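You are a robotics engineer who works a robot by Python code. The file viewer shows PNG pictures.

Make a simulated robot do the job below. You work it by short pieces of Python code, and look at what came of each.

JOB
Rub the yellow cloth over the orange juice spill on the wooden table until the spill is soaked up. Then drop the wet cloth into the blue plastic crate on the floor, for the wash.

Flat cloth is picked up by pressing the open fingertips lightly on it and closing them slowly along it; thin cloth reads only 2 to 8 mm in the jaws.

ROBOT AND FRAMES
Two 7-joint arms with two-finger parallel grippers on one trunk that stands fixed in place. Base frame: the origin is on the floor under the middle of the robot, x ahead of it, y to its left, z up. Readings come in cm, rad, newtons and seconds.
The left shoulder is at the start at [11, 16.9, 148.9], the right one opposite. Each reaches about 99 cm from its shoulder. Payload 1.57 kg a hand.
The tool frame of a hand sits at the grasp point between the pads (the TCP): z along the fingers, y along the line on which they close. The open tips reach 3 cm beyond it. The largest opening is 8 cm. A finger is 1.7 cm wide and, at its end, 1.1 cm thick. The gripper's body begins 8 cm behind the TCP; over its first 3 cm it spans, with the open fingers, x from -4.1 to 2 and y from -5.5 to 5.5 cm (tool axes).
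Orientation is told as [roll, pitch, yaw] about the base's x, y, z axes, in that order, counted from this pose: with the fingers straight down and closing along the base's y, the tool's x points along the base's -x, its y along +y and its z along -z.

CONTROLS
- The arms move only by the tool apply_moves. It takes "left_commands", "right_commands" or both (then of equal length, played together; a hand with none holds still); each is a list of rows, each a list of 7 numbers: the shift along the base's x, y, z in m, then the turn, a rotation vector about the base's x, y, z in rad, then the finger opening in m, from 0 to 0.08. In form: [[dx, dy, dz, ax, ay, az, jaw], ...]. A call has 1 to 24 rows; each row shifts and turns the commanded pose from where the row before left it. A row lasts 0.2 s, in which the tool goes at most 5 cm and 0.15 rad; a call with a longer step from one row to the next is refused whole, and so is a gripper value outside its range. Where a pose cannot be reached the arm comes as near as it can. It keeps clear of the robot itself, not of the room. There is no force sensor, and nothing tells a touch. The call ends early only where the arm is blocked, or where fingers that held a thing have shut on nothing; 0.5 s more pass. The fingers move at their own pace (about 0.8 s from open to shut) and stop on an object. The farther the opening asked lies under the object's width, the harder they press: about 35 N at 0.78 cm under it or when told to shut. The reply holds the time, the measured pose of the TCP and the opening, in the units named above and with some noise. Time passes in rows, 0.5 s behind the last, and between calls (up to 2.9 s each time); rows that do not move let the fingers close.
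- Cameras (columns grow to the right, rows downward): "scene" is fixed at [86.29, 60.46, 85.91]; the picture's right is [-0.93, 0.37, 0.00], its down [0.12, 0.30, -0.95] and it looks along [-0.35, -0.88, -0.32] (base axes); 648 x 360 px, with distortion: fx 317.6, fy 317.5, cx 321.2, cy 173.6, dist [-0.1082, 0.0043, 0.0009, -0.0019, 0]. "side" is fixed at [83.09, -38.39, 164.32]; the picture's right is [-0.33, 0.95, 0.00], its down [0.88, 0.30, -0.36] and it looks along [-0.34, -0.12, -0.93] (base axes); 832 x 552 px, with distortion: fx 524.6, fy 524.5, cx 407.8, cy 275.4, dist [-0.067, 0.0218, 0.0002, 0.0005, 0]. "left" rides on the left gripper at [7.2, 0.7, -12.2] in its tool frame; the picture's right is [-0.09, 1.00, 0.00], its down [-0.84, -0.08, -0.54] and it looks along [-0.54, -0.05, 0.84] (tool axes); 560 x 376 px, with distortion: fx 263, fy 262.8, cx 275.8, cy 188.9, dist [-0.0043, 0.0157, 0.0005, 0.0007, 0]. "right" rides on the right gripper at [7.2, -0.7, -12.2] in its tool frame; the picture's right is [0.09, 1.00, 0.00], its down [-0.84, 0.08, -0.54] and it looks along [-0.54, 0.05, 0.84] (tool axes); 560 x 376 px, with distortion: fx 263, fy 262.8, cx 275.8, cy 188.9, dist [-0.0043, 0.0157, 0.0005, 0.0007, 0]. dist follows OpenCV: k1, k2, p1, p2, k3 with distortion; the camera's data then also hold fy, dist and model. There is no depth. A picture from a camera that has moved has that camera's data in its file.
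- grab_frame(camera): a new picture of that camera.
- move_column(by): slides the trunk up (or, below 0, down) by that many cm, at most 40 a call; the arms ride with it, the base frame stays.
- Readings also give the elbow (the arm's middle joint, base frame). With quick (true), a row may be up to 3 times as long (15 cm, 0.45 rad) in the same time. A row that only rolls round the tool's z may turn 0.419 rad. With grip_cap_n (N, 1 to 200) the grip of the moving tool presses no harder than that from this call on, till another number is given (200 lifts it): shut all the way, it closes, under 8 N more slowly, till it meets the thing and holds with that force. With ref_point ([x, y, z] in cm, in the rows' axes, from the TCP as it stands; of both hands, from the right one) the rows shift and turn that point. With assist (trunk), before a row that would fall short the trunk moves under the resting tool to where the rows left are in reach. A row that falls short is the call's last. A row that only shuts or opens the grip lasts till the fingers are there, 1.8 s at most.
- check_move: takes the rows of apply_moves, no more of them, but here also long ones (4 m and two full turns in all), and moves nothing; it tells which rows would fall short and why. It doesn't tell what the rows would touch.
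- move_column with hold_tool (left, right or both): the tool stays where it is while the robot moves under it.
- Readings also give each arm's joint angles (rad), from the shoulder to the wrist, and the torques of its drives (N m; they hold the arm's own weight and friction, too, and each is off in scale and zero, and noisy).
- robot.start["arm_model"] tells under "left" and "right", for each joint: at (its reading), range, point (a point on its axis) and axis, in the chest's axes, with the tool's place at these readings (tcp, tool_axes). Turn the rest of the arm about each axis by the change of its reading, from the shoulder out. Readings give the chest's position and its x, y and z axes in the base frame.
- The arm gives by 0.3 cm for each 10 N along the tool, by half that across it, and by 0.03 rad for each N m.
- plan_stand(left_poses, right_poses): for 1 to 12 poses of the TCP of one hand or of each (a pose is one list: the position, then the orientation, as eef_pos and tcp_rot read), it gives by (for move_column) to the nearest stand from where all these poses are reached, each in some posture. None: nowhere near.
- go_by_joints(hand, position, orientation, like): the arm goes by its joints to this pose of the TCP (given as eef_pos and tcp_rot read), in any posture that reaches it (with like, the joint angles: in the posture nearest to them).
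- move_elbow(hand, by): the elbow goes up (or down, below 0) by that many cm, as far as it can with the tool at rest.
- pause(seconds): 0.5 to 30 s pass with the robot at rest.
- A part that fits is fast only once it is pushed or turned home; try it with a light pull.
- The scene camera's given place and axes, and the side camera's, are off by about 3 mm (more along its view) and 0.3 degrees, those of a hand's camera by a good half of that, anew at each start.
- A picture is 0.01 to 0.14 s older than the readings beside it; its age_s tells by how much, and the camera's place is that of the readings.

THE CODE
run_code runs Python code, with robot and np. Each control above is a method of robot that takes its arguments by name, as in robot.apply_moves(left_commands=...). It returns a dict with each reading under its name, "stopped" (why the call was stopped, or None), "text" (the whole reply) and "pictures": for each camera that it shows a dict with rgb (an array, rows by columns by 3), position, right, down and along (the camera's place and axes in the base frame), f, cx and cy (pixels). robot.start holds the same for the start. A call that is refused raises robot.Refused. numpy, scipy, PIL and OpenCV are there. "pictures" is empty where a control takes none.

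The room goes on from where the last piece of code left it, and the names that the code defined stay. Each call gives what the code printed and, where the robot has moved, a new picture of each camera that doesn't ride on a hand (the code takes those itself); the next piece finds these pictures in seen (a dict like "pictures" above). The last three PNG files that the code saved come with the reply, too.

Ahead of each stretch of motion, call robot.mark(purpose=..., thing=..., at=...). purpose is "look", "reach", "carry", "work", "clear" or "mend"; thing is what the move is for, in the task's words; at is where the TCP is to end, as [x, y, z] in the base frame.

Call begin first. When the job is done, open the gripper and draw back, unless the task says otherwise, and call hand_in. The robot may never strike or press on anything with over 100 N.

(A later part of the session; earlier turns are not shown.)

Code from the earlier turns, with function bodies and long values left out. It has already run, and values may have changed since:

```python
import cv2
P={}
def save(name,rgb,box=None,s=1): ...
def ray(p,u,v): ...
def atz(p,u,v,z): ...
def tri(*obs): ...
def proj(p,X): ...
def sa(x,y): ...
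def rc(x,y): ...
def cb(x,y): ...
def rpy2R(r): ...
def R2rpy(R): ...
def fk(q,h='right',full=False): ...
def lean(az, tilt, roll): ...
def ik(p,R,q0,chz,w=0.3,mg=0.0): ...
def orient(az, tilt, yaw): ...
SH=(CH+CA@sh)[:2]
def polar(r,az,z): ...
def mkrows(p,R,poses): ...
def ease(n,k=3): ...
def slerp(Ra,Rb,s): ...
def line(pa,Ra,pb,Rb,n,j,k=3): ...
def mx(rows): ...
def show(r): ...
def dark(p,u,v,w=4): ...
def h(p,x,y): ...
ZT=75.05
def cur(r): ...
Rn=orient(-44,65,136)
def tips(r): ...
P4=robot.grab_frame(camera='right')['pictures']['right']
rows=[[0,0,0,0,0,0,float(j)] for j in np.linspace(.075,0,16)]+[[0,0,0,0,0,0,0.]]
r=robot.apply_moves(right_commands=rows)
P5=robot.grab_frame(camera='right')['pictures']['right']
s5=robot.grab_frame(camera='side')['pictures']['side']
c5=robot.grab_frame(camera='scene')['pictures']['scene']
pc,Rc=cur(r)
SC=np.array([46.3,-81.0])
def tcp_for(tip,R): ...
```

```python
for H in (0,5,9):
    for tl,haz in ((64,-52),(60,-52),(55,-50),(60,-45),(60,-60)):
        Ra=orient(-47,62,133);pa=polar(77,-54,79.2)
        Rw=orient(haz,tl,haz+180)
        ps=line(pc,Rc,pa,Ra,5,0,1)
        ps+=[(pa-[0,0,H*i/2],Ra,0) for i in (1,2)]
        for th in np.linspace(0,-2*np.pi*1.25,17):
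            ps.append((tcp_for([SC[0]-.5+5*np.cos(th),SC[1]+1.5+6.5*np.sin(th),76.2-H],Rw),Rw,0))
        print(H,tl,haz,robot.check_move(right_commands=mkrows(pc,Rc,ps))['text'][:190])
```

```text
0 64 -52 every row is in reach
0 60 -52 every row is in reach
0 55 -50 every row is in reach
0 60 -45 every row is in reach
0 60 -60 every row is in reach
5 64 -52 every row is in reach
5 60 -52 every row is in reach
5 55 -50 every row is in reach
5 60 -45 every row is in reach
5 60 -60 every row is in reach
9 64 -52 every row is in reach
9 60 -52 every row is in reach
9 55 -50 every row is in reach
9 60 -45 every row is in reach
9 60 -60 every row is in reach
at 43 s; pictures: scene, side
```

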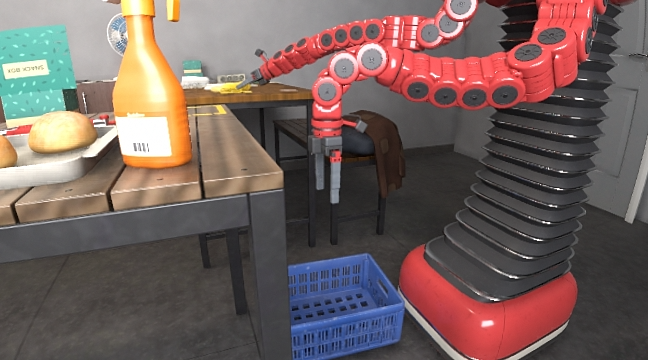

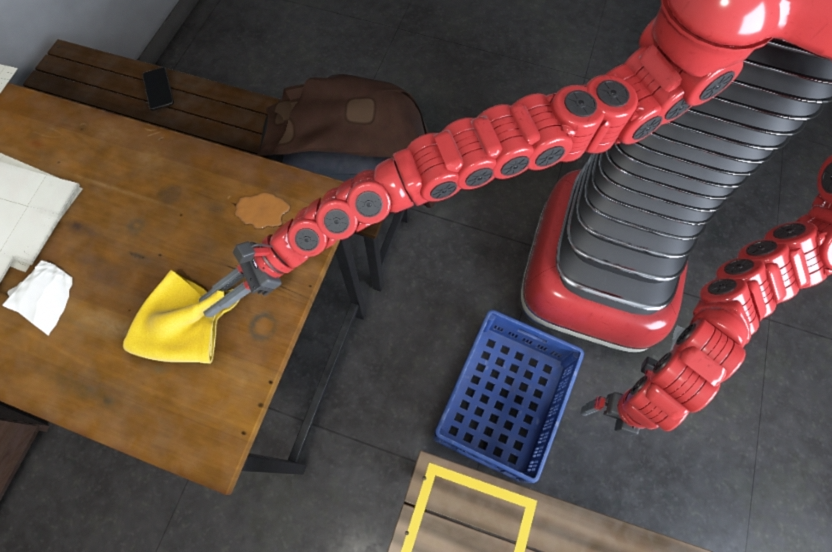

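```python
cmd=[np.array([66.19,-79.6,77.91]),Rn]
def go(poses,check=True,**kw):
    rows=mkrows(cmd[0],cmd[1],poses)
    if check:
        c=robot.check_move(right_commands=rows)['text']
        if 'every row' not in c: print('NOT MOVED',c);return None
    r=robot.apply_moves(right_commands=rows,**kw)
    cmd[0],cmd[1]=np.array(poses[-1][0]),poses[-1][1]
    show(r);print('cmd',cmd[0].round(2),'tips',tips(r).mean(0));return r
def look(box=(100,130,400,400)):
    global PH,PS,PC
    PH=robot.grab_frame(camera='right')['pictures']['right'];save('a.png',PH['rgb'],None,2)
    PS=robot.grab_frame(camera='side')['pictures']['side'];save('b.png',PS['rgb'],box,3)
    PC=robot.grab_frame(camera='scene')['pictures']['scene'];save('c.png',PC['rgb'],(190,30,360,120),6)
Rw=orient(-50,60,130)
up=cmd[0]+[-.1,0.1,.8]
ps=[(up,Rn,0)]+line(up,Rn,tcp_for([57,-80,76.7],Rw),Rw,9,0,2)
robot.mark(purpose='carry',thing='yellow cloth',at=[float(v) for v in ps[-1][0]])
r=go(ps);look()
```

```text
None t 46.5
  right_eef_pos [55.55, -78.13, 79.26]
  right_tcp_rot [0.009, 1.049, 2.284]
  right_grip_width 1.4
  right_joint angles [0.058, 0.559, 0.628, -0.049, -2.452, 0.178, -0.941]
  right_joint torques [-0.04, 8.76, -1.0, 4.01, 0.46, -0.72, 0.16]
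  right_elbow [35.35, -43.43, 96.14]
  chest position [0.2, -0.16, 103.18]
  left_eef_pos [59.22, -4.4, 59.04]
cmd [ 55.6  -78.34  78.94] tips [ 56.955 -79.795  77.025]
at 47 s; pictures: scene, side, a.png, b.png, c.png
```

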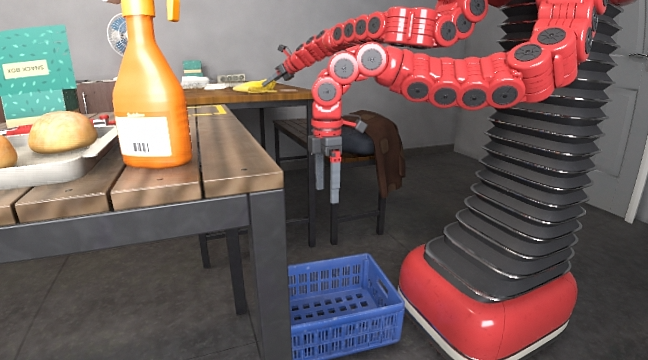

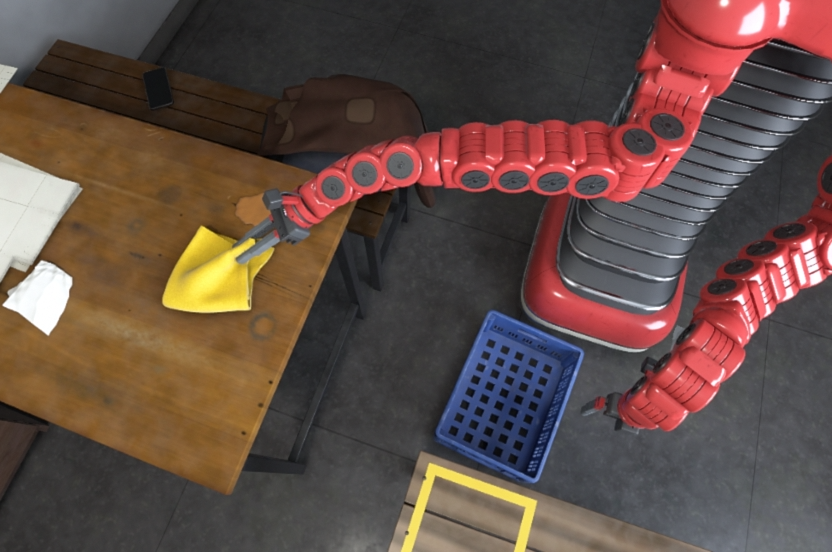

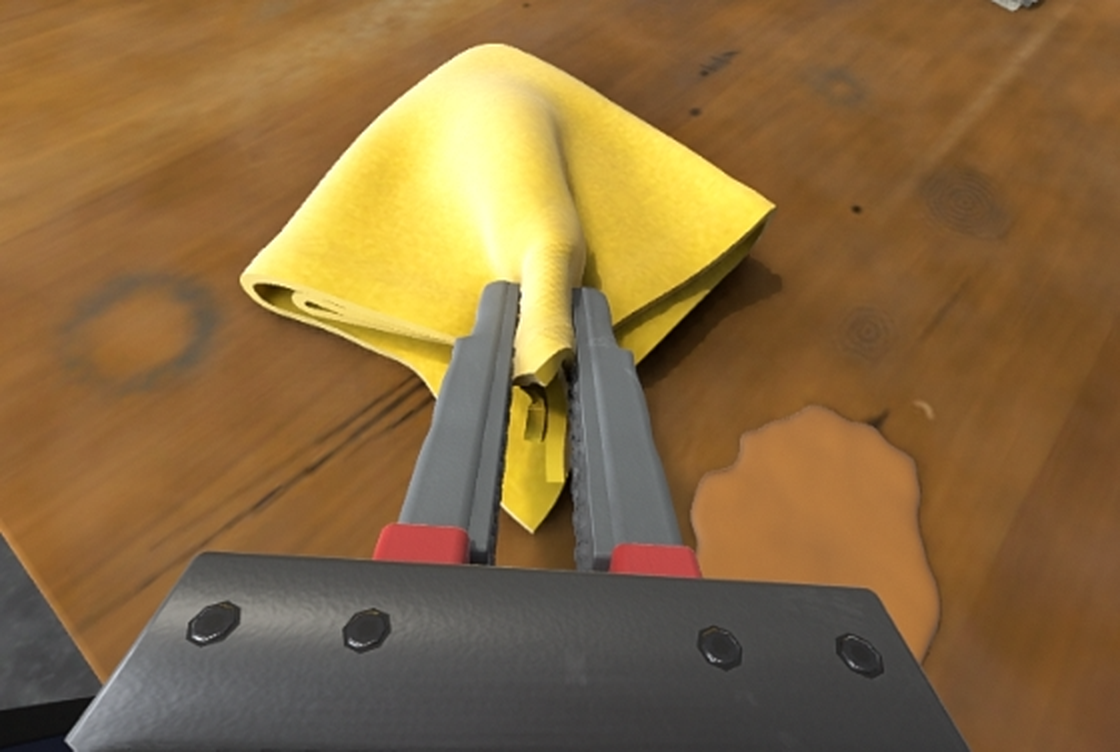

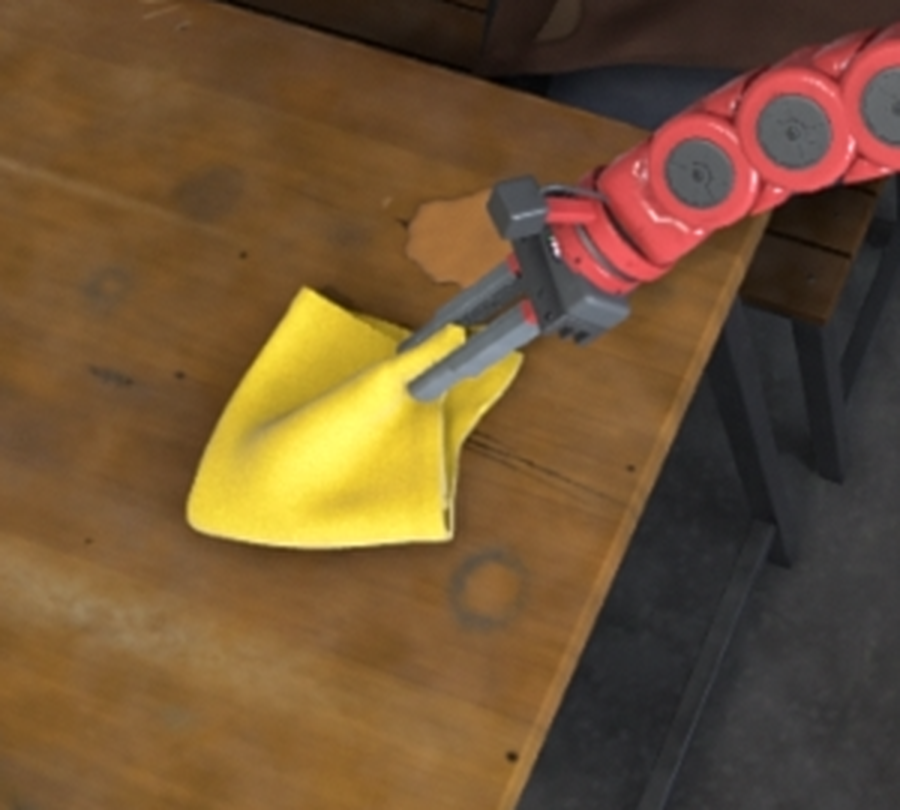

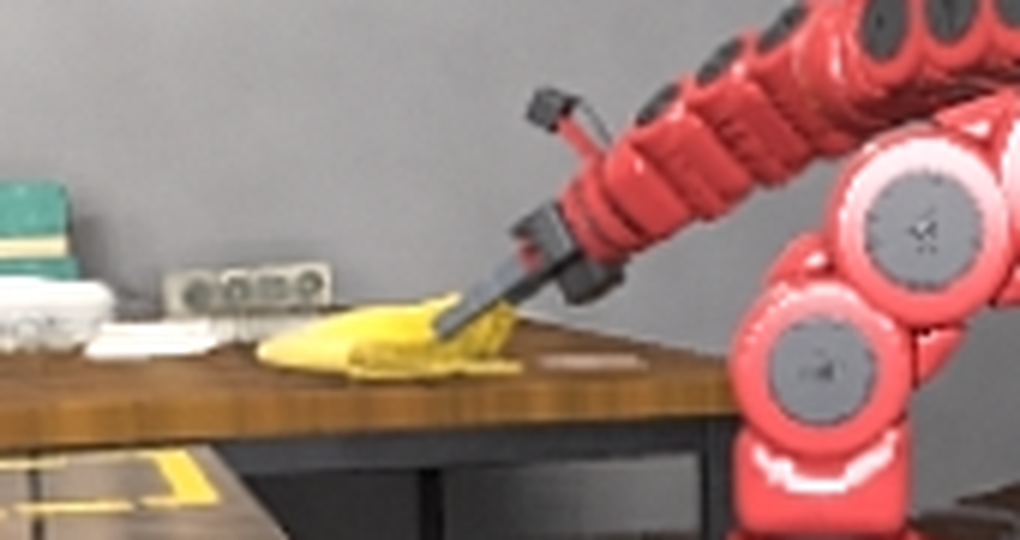

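```python
cmd[:]=cur(r)
Rw=orient(-52,58,128)
ps=line(cmd[0],cmd[1],tcp_for([46.5,-79,76.3],Rw),Rw,11,0,2)
robot.mark(purpose='work',thing='orange juice spill',at=[float(v) for v in ps[-1][0]])
r=go(ps);look((140,110,420,360))
```

```text
None t 50.5
  right_eef_pos [45.3, -77.28, 78.64]
  right_tcp_rot [-0.003, 1.016, 2.237]
  right_grip_width 1.4
  right_joint angles [0.613, 0.236, 0.527, 0.333, -2.278, 0.375, 0.044]
  right_joint torques [1.24, 6.1, 5.22, -2.66, -0.41, 1.46, 0.09]
  right_elbow [20.28, -46.83, 84.15]
  chest position [0.16, -0.15, 103.16]
  left_eef_pos [59.21, -4.4, 59.04]
cmd [ 45.21 -77.35  78.61] tips [ 46.605 -78.93   76.34 ]
at 51 s; pictures: scene, side, a.png, b.png, c.png
```

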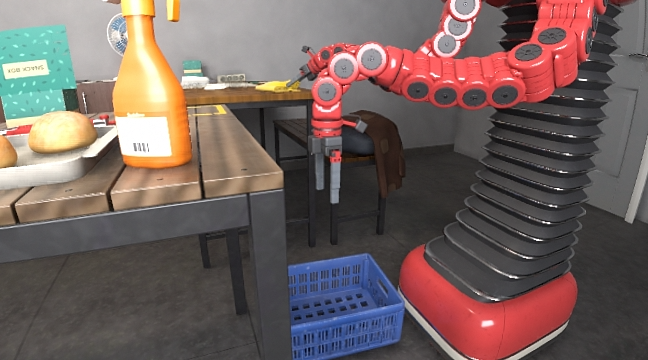

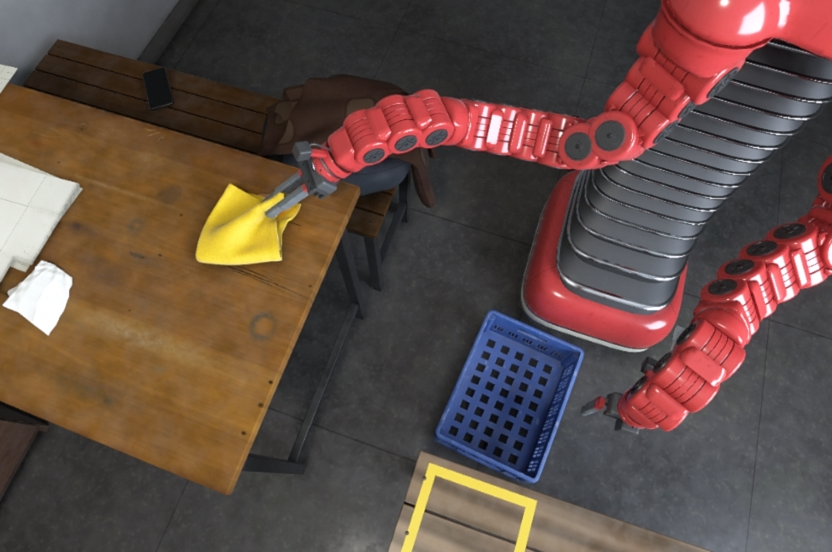

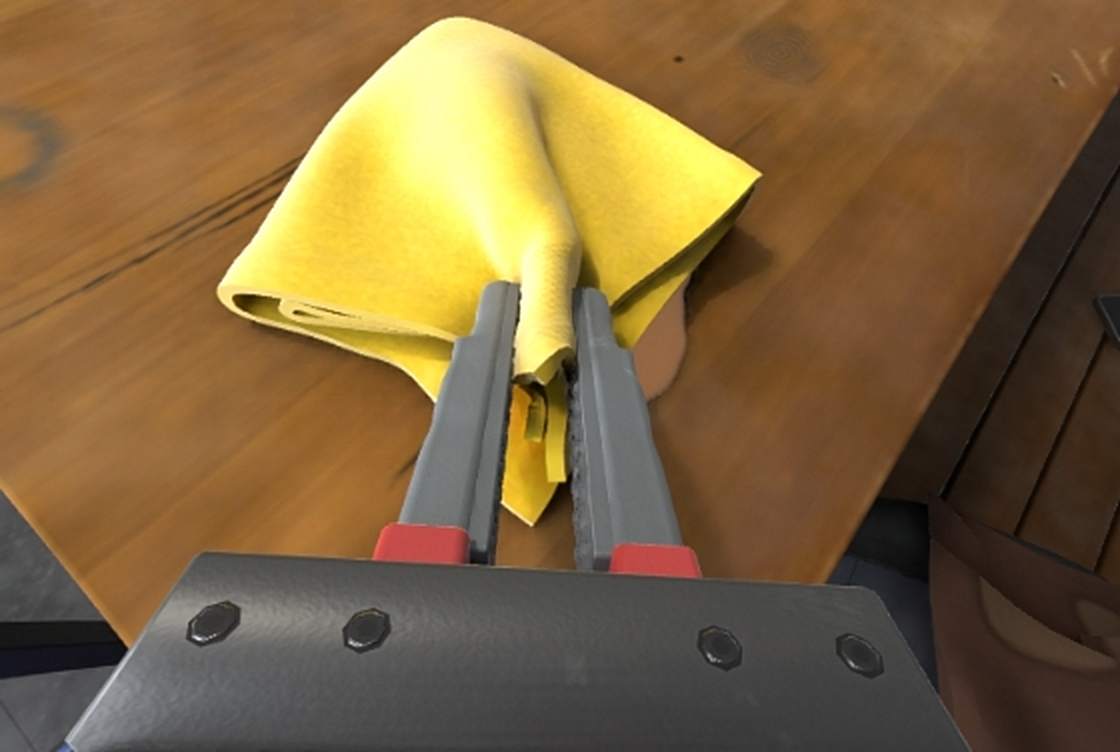

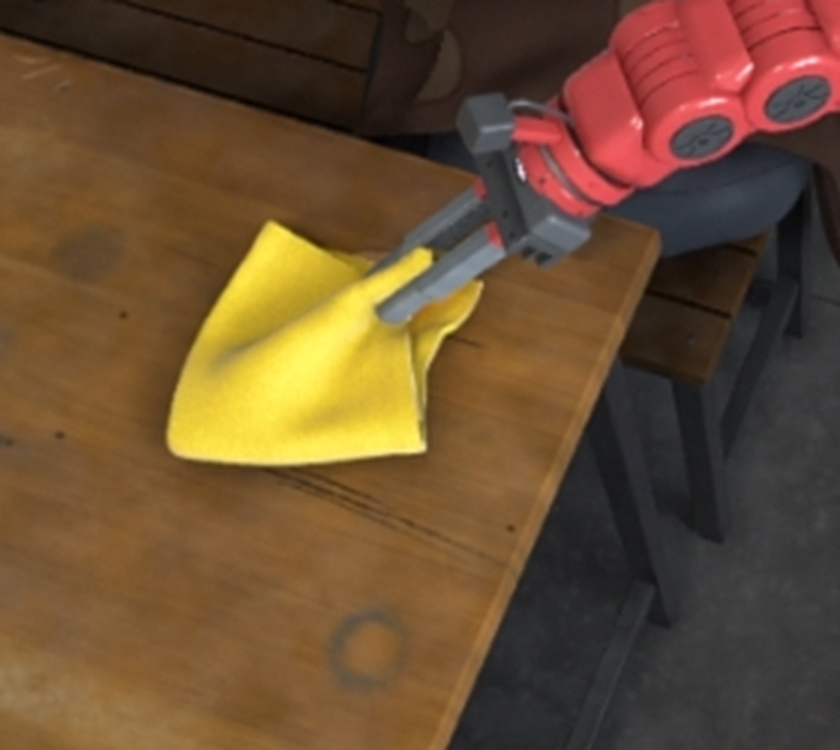

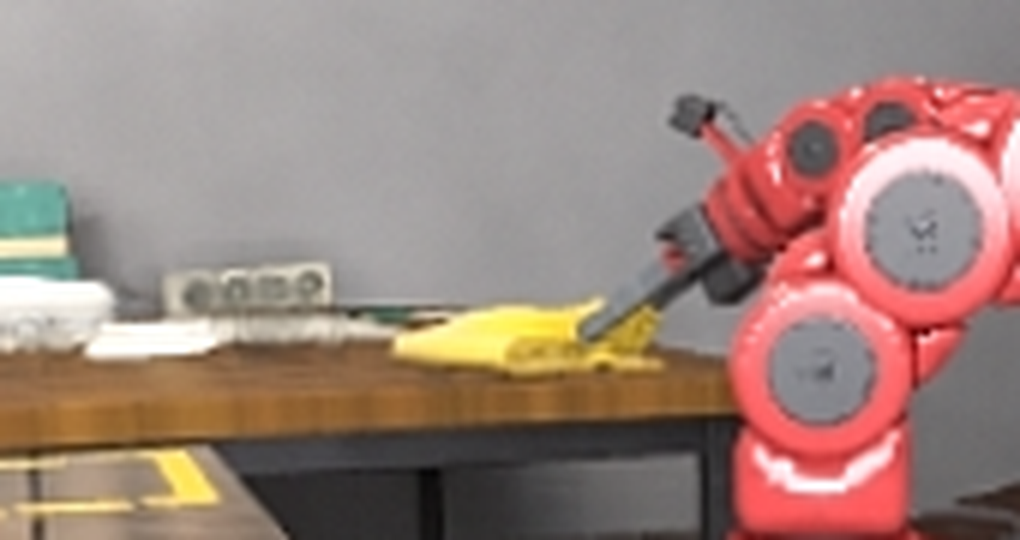

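```python
C0=np.array([45.0,-80.0]);zt=76.35
n=24;ps=[]
for i,s in enumerate(ease(n,2)):
    th=np.radians(120)+s*np.radians(570)
    g=min(1,(i+1)/4)
    xy=(1-g)*np.array([46.5,-79])+g*(C0+[3.2*np.cos(th),4.2*np.sin(th)])
    ps.append((tcp_for([*xy,zt],Rw),Rw,0))
print(mx(mkrows(*cmd,ps)))
robot.mark(purpose='work',thing='orange juice spill',at=[float(v) for v in ps[-1][0]])
r=go(ps);look((140,110,420,360))
```

```text
(np.float64(0.022), np.float64(0.0))
None t 56.2
  right_eef_pos [46.42, -80.29, 78.82]
  right_tcp_rot [0.003, 1.017, 2.23]
  right_grip_width 1.4
  right_joint angles [0.571, 0.288, 0.482, 0.269, -2.363, 0.36, -0.122]
  right_joint torques [-0.82, 9.61, 2.92, 1.52, 0.45, 0.71, 0.17]
  right_elbow [23.73, -48.01, 85.18]
  chest position [0.28, -0.06, 103.25]
  left_eef_pos [59.21, -4.39, 59.04]
cmd [ 46.48 -80.45  78.66] tips [ 47.7  -81.96  76.52]
at 56 s; pictures: scene, side, a.png, b.png, c.png
```

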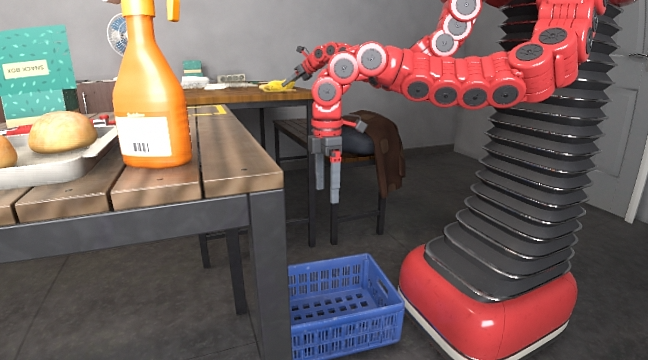

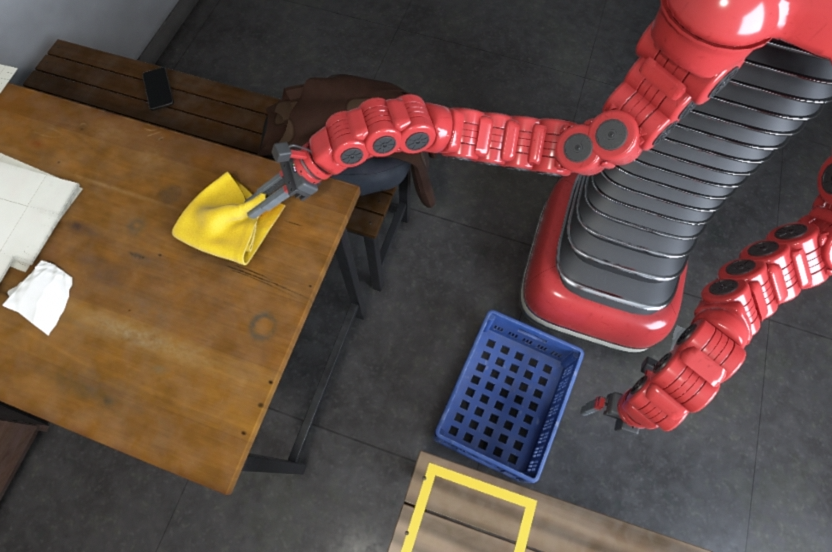

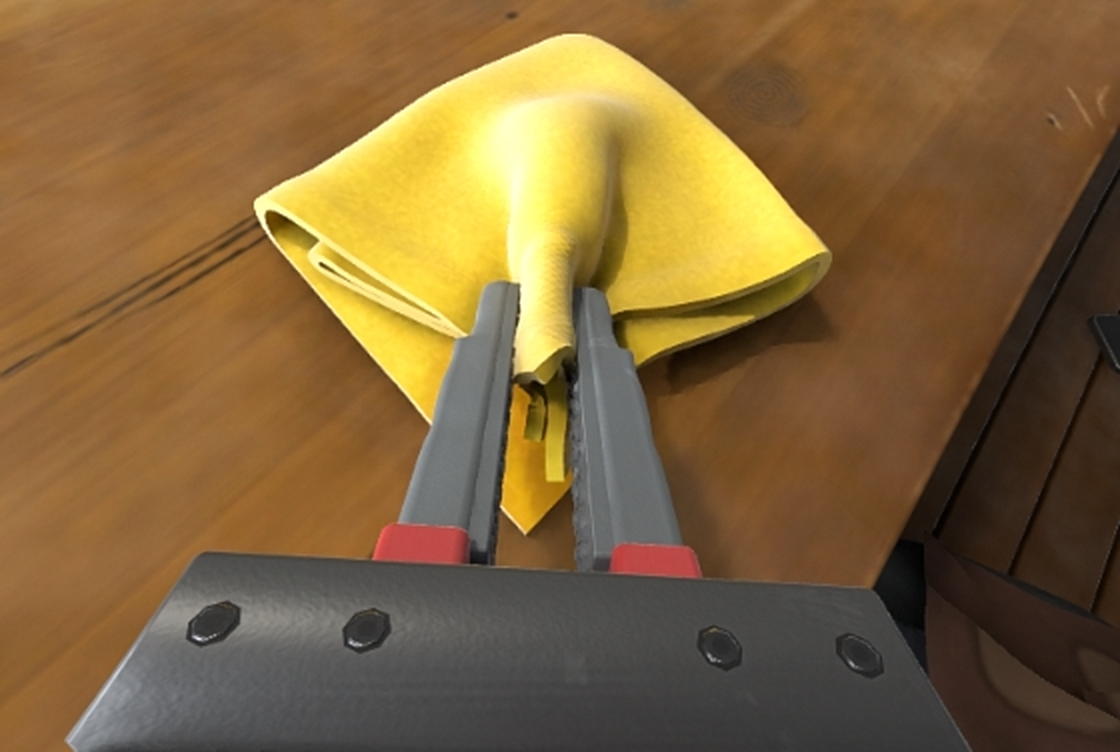

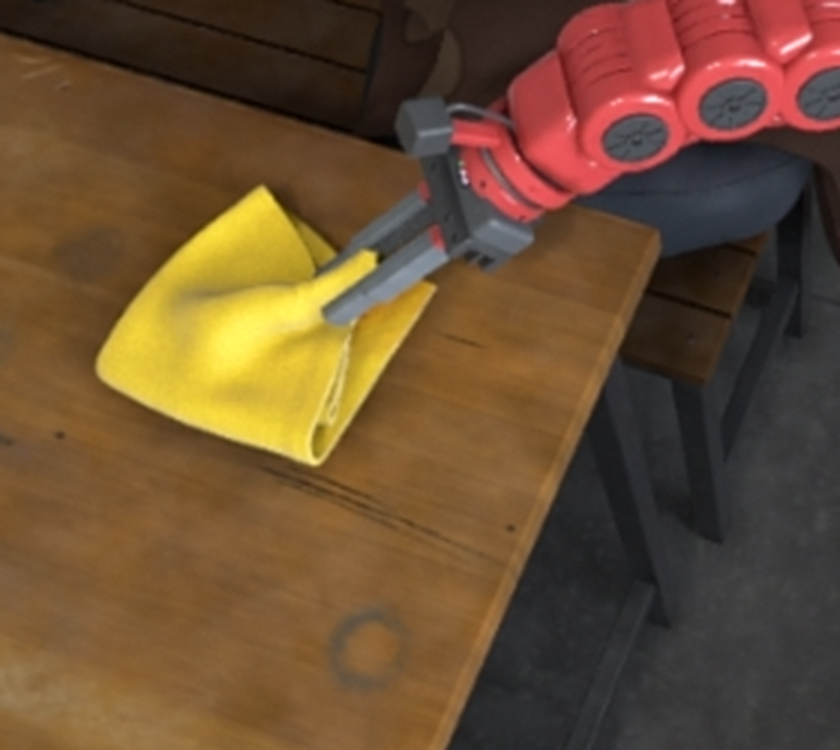

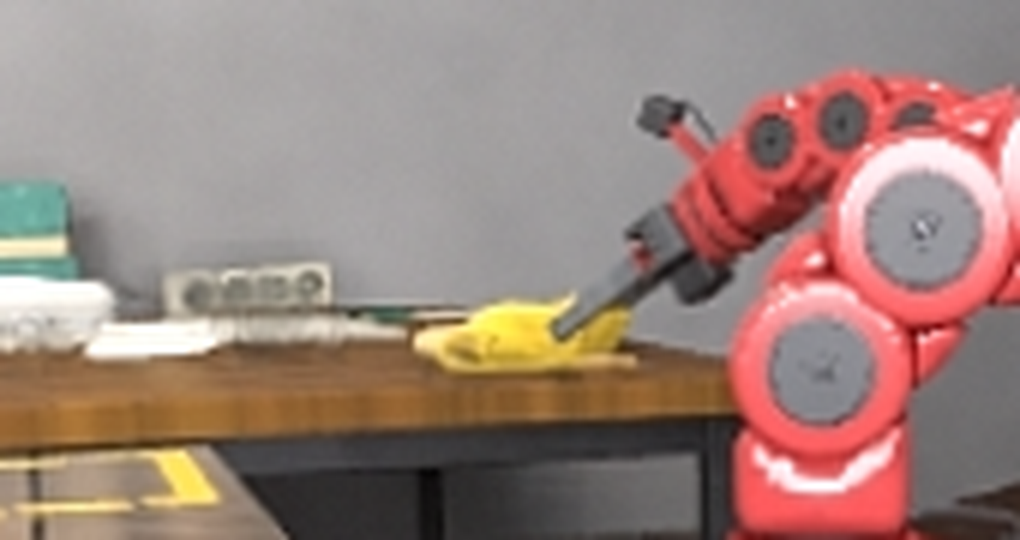

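```python
from scipy.interpolate import splprep,splev
C0=np.array([45.2,-80.3])
pts=[[47.77,-82.1]]+[list(C0+[3.7*np.cos(t),5.0*np.sin(t)]) for t in np.radians(np.arange(20,291,30))]+[[50,-82.5],[54,-78],[57,-74]]
tck,u=splprep(np.array(pts).T,s=0);D=np.array(splev(np.linspace(0,1,400),tck)).T
L=np.r_[0,np.cumsum(np.linalg.norm(np.diff(D,axis=0),axis=1))];print(L[-1])
ps=[]
for s in ease(24,2):
    xy=[np.interp(s*L[-1],L,D[:,k]) for k in (0,1)]
    z=zt+0.4*np.clip((s-.88)/.12,0,1)
    ps.append((tcp_for([*xy,z],Rw),Rw,0))
robot.mark(purpose='work',thing='orange juice spill',at=[float(v) for v in ps[-1][0]])
r=go(ps);look((140,110,420,360))
```

```text
39.33790900748985
None t 61.6
  right_eef_pos [55.53, -72.12, 78.98]
  right_tcp_rot [0.001, 1.015, 2.23]
  right_grip_width 1.4
  right_joint angles [0.363, 0.257, 0.499, 0.319, -2.566, 0.387, 0.23]
  right_joint torques [-0.74, 11.38, 3.75, 2.9, -0.03, -0.54, 0.14]
  right_elbow [28.99, -43.91, 84.07]
  chest position [0.31, -0.04, 103.21]
  left_eef_pos [59.22, -4.41, 59.05]
cmd [ 55.71 -72.35  79.06] tips [ 56.81  -73.78   76.675]
at 62 s; pictures: scene, side, a.png, b.png, c.png
```

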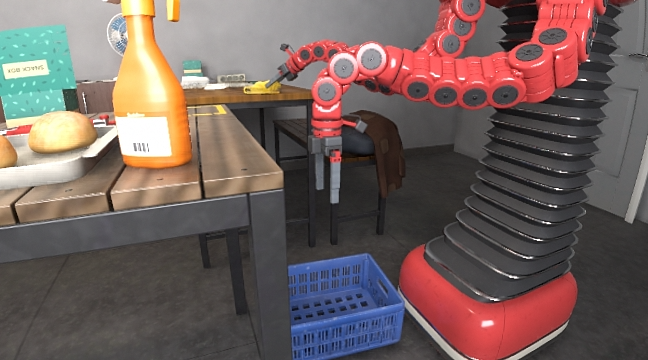

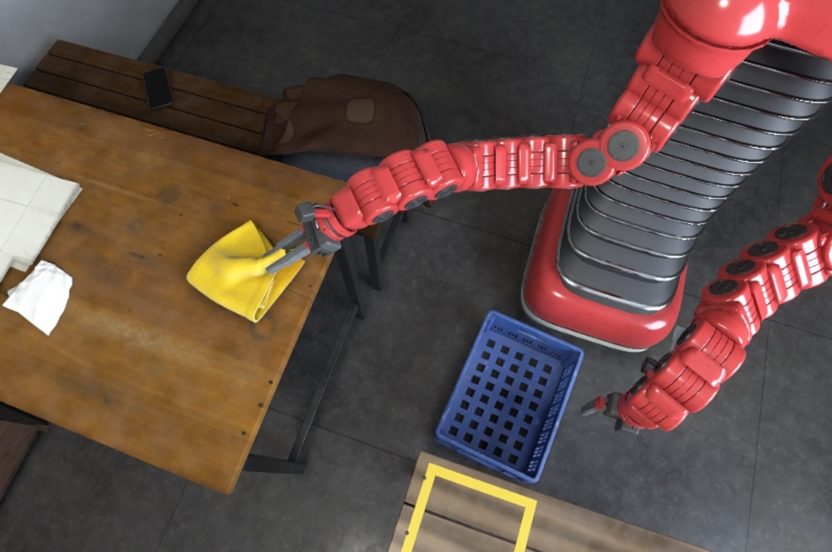

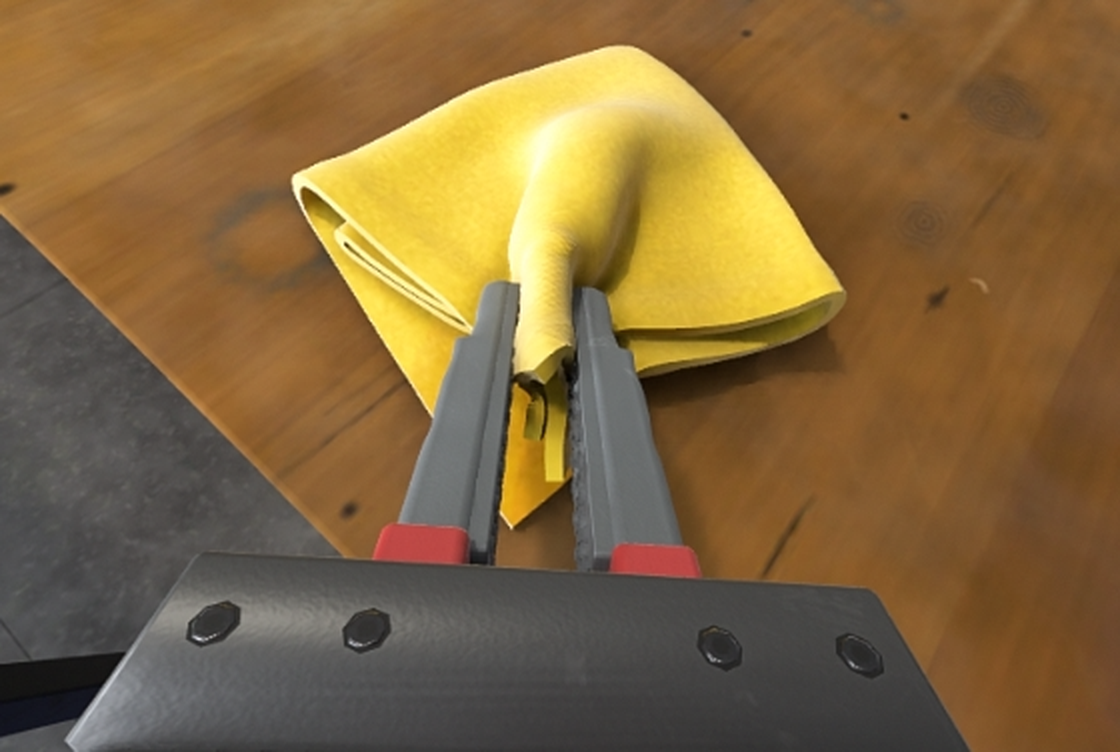

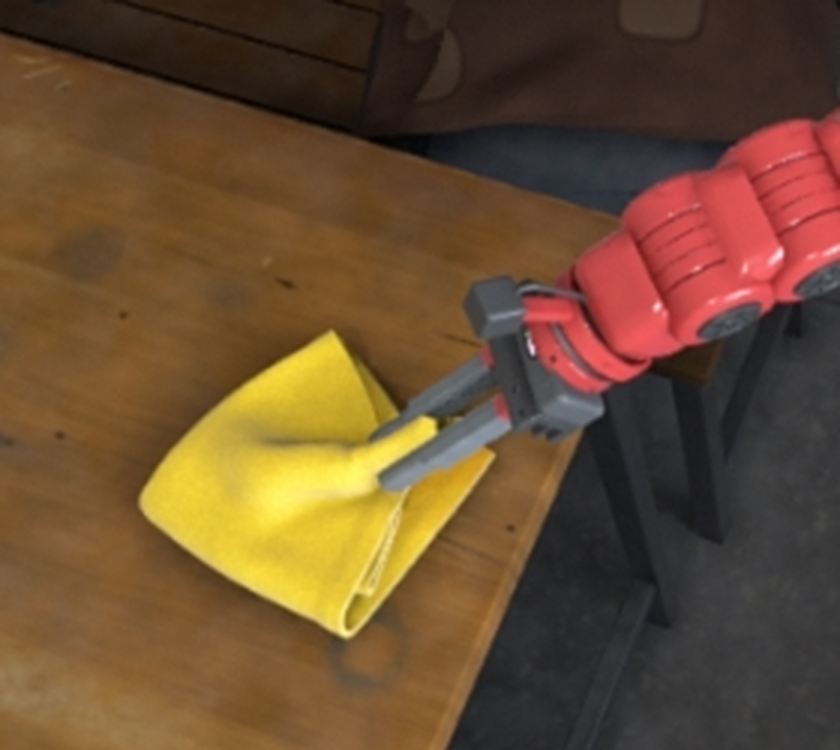

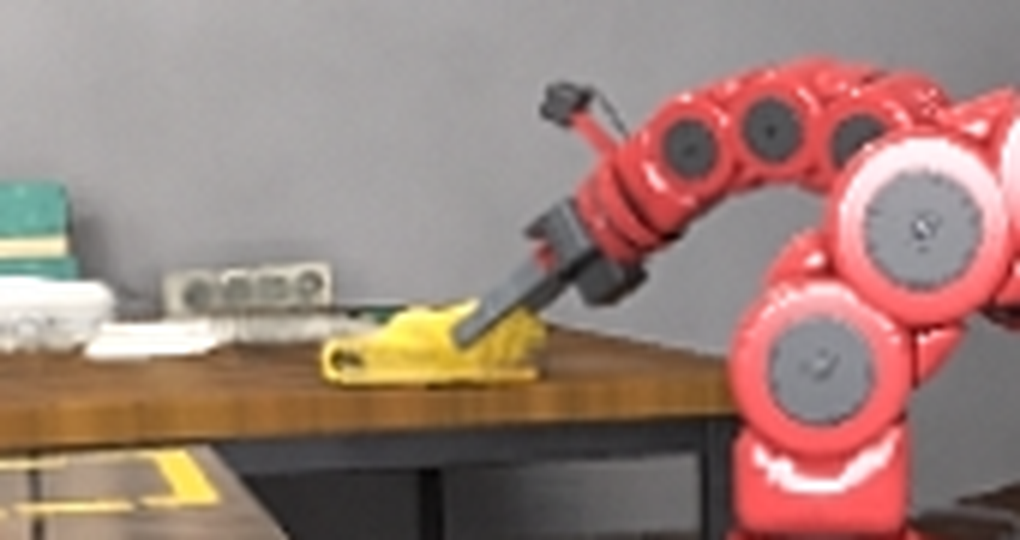

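```python
def rect(p,x0=34,x1=70,y0=-98,y1=-63,s=16):
    xs=np.arange(x0,x1,1/s);ys=np.arange(y0,y1,1/s)
    X,Y=np.meshgrid(xs,ys,indexing='ij');uv=proj(p,np.stack([X.ravel(),Y.ravel(),np.full(X.size,ZT)],1)).astype(np.float32).reshape(*X.shape,2)
    return cv2.remap(np.asarray(p['rgb']).astype(np.uint8),uv[...,0],uv[...,1],cv2.INTER_CUBIC)
def boost(a): return np.clip((a.astype(float)-[125,85,45])*2.5+[140,110,80],0,255)
save('a.png',np.vstack([np.hstack([boost(rect(P['right'])),boost(rect(PH))]),np.hstack([boost(rect(P['side'])),boost(rect(PS))])]))
```

```text
at 62 s; pictures: a.png
```

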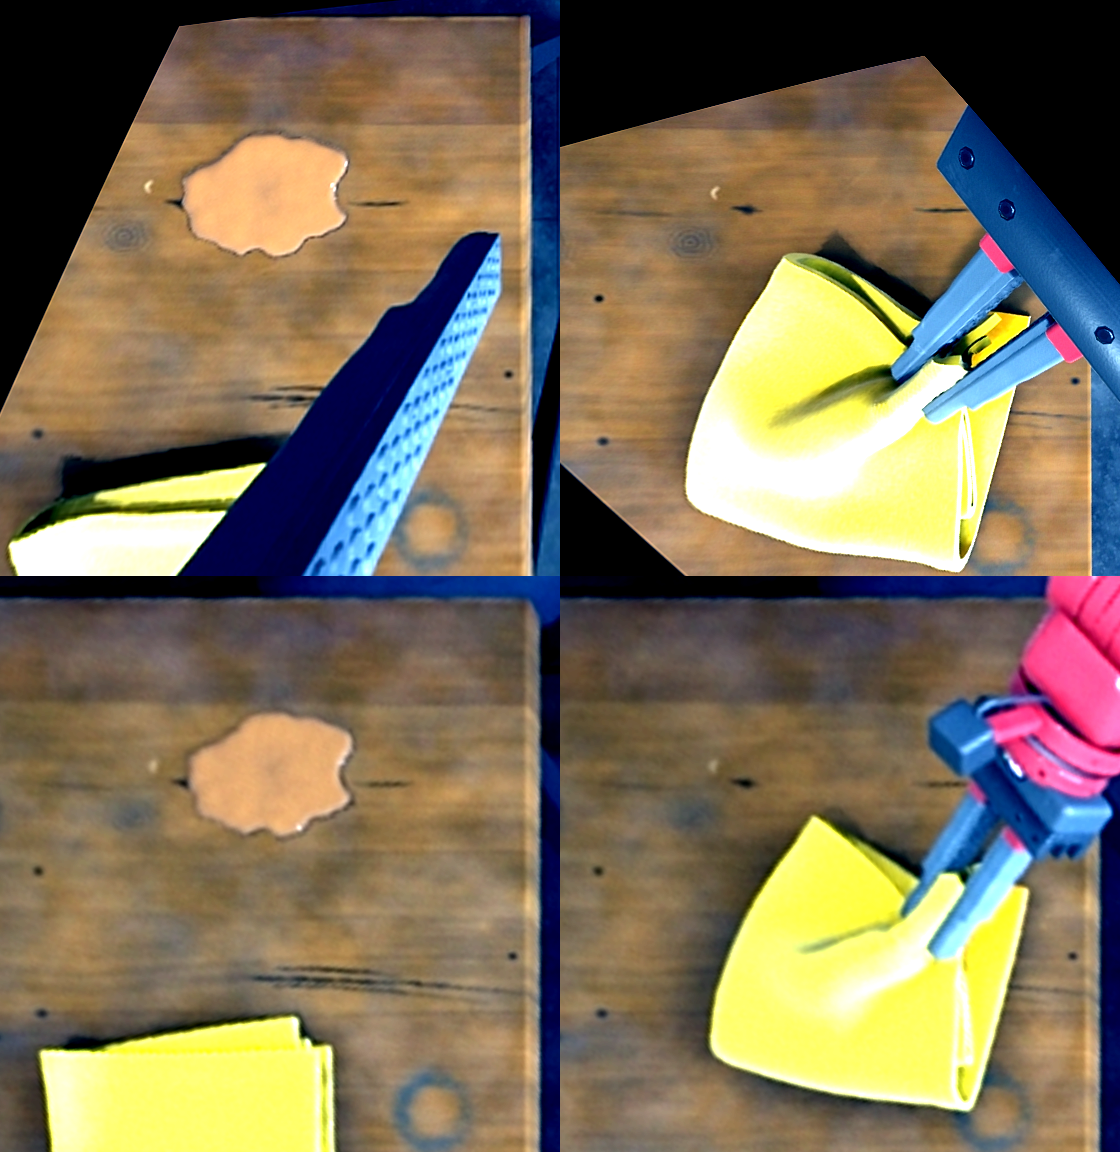

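```python
cmd[:]=cur(r)
def spline(pts,n,k=3):
    tck,u=splprep(np.array(pts,float).T,s=0,k=min(3,len(pts)-1));D=np.array(splev(np.linspace(0,1,400),tck)).T
    L=np.r_[0,np.cumsum(np.linalg.norm(np.diff(D,axis=0),axis=1))]
    return [(s,np.array([np.interp(s*L[-1],L,D[:,j]) for j in range(3)])) for s in ease(n,k)]
way=[cmd[0],[55,-69.5,88],[54,-60,94],[52.5,-43,90],[50.5,-25,75],[50,-18,60]]
dl=np.diff(np.r_[0,ease(14,3)]);lrows=[[float(-.02*d),float(.17*d),0,0,0,0,.08] for d in dl]+[[0,0,0,0,0,0,.08]]*10
for az,tl in ((-5,20),(-5,10),(5,20),(-5,30),(-20,15)):
    Rd=orient(az,tl,az+180)
    ps=[(p_,slerp(cmd[1],Rd,s),0) for s,p_ in spline(way,24)]
    rows=mkrows(*cmd,ps)
    print(az,tl,mx(rows),robot.check_move(right_commands=rows,left_commands=lrows)['text'][:250])
    ps2=ps[1::2]+[(np.array([50,-18,z]),Rd,0) for z in (56,52,48,44,40,36)]
    print('   low',robot.check_move(right_commands=mkrows(*cmd,ps2),left_commands=[[-.02/6,.17/6,0,0,0,0,.08]]*6+[[0,0,0,0,0,0,.08]]*12)['text'][:250])
    print('   no left',robot.check_move(right_commands=mkrows(*cmd,ps2))['text'][:250])
```

```text
-5 20 (np.float64(0.036), np.float64(0.048)) right hand would fall short: row 15, 16, 17, 18, 19, 20, 21, 22, 23, 24 (row 15: joint 3, 4, 6 at its end (1 is at the shoulder); short by 1.4 cm and 0.017 rad; another posture of the arm reaches the last pose; with assist the robot looks for a place
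   low right hand would fall short: row 8, 9, 10, 11, 12, 13, 14, 15, 16, 17, 18 (row 8: joint 3, 4, 6 at its end (1 is at the shoulder); short by 5.3 cm and 0.07 rad; another posture of the arm reaches the last pose; with assist the robot looks for a place
   no left right hand would fall short: row 8, 9, 10, 11, 12, 13, 14, 15, 16, 17, 18 (row 8: joint 3, 4, 6 at its end (1 is at the shoulder); short by 5.3 cm and 0.07 rad; another posture of the arm reaches the last pose; with assist the robot looks for a place
-5 10 (np.float64(0.036), np.float64(0.053)) right hand would fall short: row 9, 10, 11 (row 9: joint 3, 6 at its end (1 is at the shoulder); short by 3.6 cm and 0.052 rad; another posture of the arm reaches the last pose; with assist the robot looks for a place from which the rows are in reach
   low right hand would fall short: row 5, 6, 7, 8, 9 (row 5: joint 3, 6 at its end (1 is at the shoulder); short by 7.0 cm and 0.105 rad; another posture of the arm reaches the last pose; with assist the robot looks for a place from which the rows are in r
   no left right hand would fall short: row 5, 6, 7, 8, 9 (row 5: joint 3, 6 at its end (1 is at the shoulder); short by 7.0 cm and 0.105 rad; another posture of the arm reaches the last pose; with assist the robot looks for a place from which the rows are in r
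5 20 (np.float64(0.036), np.float64(0.054)) right hand would fall short: row 15, 16, 17, 18, 19, 20, 21, 22 (row 15: joint 3, 4, 6 at its end (1 is at the shoulder); short by 0.5 cm and 0.0 rad; another posture of the arm reaches the last pose; with assist the robot looks for a place from whic
   low right hand would fall short: row 8, 9, 10, 11, 12, 13, 14, 15, 16, 17, 18 (row 8: joint 3, 4, 6 at its end (1 is at the shoulder); short by 4.4 cm and 0.07 rad; another posture of the arm reaches the last pose; with assist the robot looks for a place
   no left right hand would fall short: row 8, 9, 10, 11, 12, 13, 14, 15, 16, 17, 18 (row 8: joint 3, 4, 6 at its end (1 is at the shoulder); short by 4.4 cm and 0.07 rad; another posture of the arm reaches the last pose; with assist the robot looks for a place
-5 30 (np.float64(0.036), np.float64(0.043)) right hand would fall short: row 13, 14, 15, 16, 17, 18, 19, 20, 21, 22, 23, 24 (row 13: joint 3, 4 at its end (1 is at the shoulder); short by 0.8 cm and 0.0 rad; the last pose is in reach with the trunk moved by 5.0 cm; with assist the robot looks 
   low right hand would fall short: row 7, 8, 9, 10, 11, 12, 13, 14, 15, 16, 17, 18 (row 7: joint 3, 4 at its end (1 is at the shoulder); short by 3.6 cm and 0.035 rad; another posture of the arm reaches the last pose; with assist the robot looks for a plac
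   no left right hand would fall short: row 7, 8, 9, 10, 11, 12, 13, 14, 15, 16, 17, 18 (row 7: joint 3, 4 at its end (1 is at the shoulder); short by 3.6 cm and 0.035 rad; another posture of the arm reaches the last pose; with assist the robot looks for a plac
-20 15 (np.float64(0.036), np.float64(0.042)) right hand would fall short: row 9, 10, 11, 13, 18, 19, 20, 21, 22 (row 9: joint 3, 6 at its end (1 is at the shoulder); short by 3.3 cm and 0.035 rad; another posture of the arm reaches the last pose; with assist the robot looks for a place from whi
   low right hand would fall short: row 5, 6, 7, 8, 9, 10, 11, 12, 13, 14, 15, 16, 17, 18 (row 5: joint 3, 6 at its end (1 is at the shoulder); short by 6.7 cm and 0.07 rad; another posture of the arm reaches the last pose; with assist the robot looks for a
   no left right hand would fall short: row 5, 6, 7, 8, 9, 10, 11, 12, 13, 14, 15, 16, 17, 18 (row 5: joint 3, 6 at its end (1 is at the shoulder); short by 6.7 cm and 0.07 rad; another posture of the arm reaches the last pose; with assist the robot looks for a
at 62 s; pictures: scene, side
```

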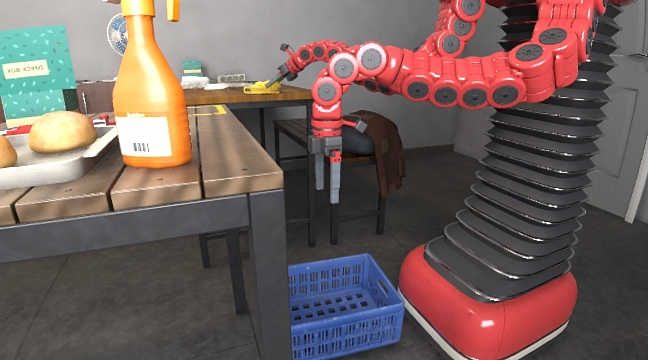

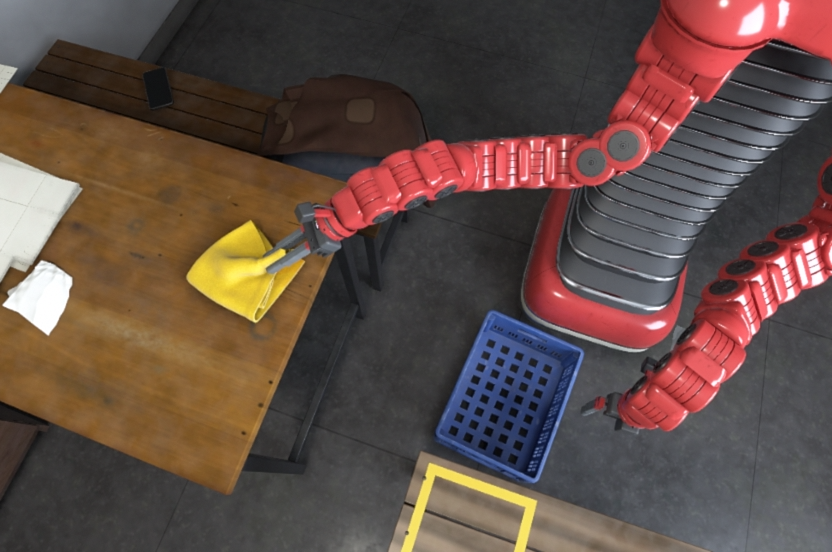

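```python
ways={'A':[cmd[0],[57,-68,88],[59,-57,91],[59,-43,79],[55.5,-29,63],[51,-19,51]],
      'B':[cmd[0],[58,-68,88],[62,-56,91],[62,-41,79],[57.5,-27,63],[51,-18.5,50]],
      'C':[cmd[0],[56,-68.5,88],[57,-58,91],[56,-45,78],[54,-31,61],[51,-19,50]]}
for k,way in ways.items():
  for az,tl in ((-5,20),(-5,5),(10,10),(10,20),(-20,10),(25,10)):
    Rd=orient(az,tl,az+180)
    ps=[(p_,slerp(cmd[1],Rd,s),0) for s,p_ in spline(way,21)]+[(np.array([50.5,-18,z]),Rd,0) for z in (46,42,38)]
    rows=mkrows(*cmd,ps)
    print(k,az,tl,robot.check_move(right_commands=rows,left_commands=lrows)['text'][:170])
```

```text
A -5 20 every row is in reach
A -5 5 every row is in reach
A 10 10 every row is in reach
A 10 20 every row is in reach
A -20 10 every row is in reach
A 25 10 every row is in reach
B -5 20 every row is in reach
B -5 5 every row is in reach
B 10 10 every row is in reach
B 10 20 every row is in reach
B -20 10 every row is in reach
B 25 10 every row is in reach
C -5 20 every row is in reach
C -5 5 every row is in reach
C 10 10 every row is in reach
C 10 20 every row is in reach
C -20 10 every row is in reach
C 25 10 every row is in reach
at 62 s; pictures: scene, side
```

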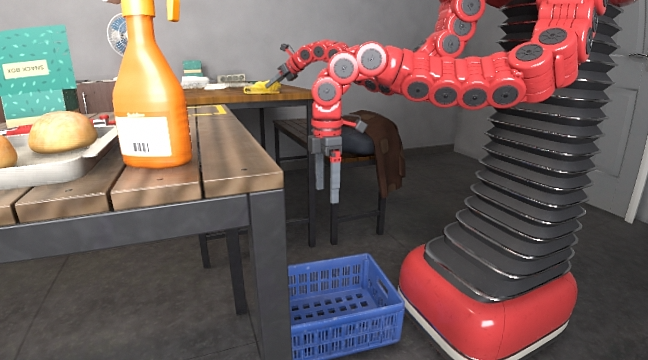

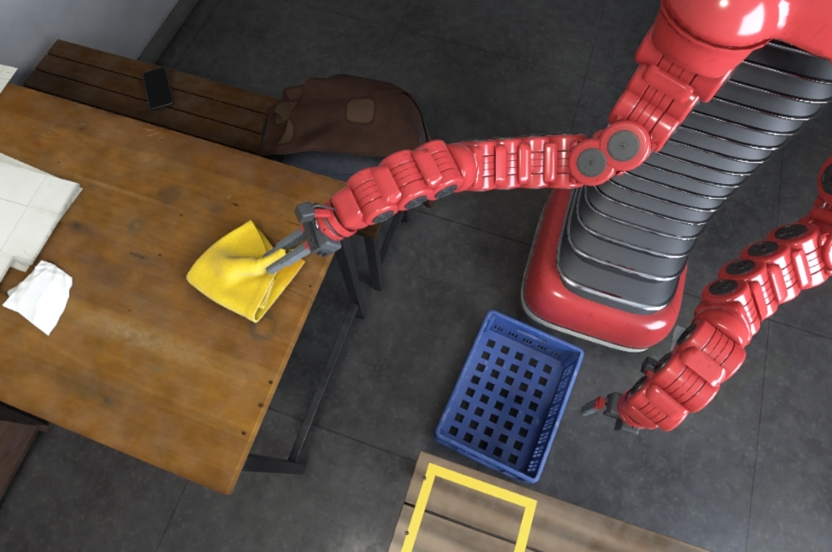

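```python
way=[cmd[0],[57,-68.5,89],[59,-57,93],[59,-43,80],[55.5,-29,63],[51,-19,51]]
Rd=orient(-5,15,175)
lrows=[[0,float(.13*d),0,0,0,0,.08] for d in dl]+[[0,0,0,0,0,0,.08]]*10
ps=[(p_,slerp(cmd[1],Rd,s),0) for s,p_ in spline(way,24)]
rows=mkrows(*cmd,ps);c=robot.check_move(right_commands=rows,left_commands=lrows)['text'];print(mx(rows),c)
if 'every row' in c:
    robot.mark(purpose='carry',thing='wet yellow cloth to the blue plastic crate',at=[51,-19,51])
    r=go(ps,check=False,left_commands=lrows)
    look((140,110,420,400));save('c.png',PC['rgb'],(240,120,460,360),4)
```

```text
(np.float64(0.037), np.float64(0.05)) every row is in reach
None t 67.8
  right_eef_pos [51.29, -19.36, 51.03]
  right_tcp_rot [-0.002, 0.262, 3.047]
  right_grip_width 1.36
  right_joint angles [-0.164, 0.017, 0.504, 0.513, -2.222, 0.553, 0.649]
  right_joint torques [-0.2, 8.12, 2.52, 2.78, -0.2, -0.47, -0.13]
  right_elbow [28.01, -28.96, 74.38]
  chest position [0.25, -0.06, 103.16]
  left_eef_pos [58.96, 8.83, 59.37]
cmd [ 51. -19.  51.] tips [ 51.245 -19.35   47.91 ]
at 69 s; pictures: scene, side, a.png, b.png, c.png
```

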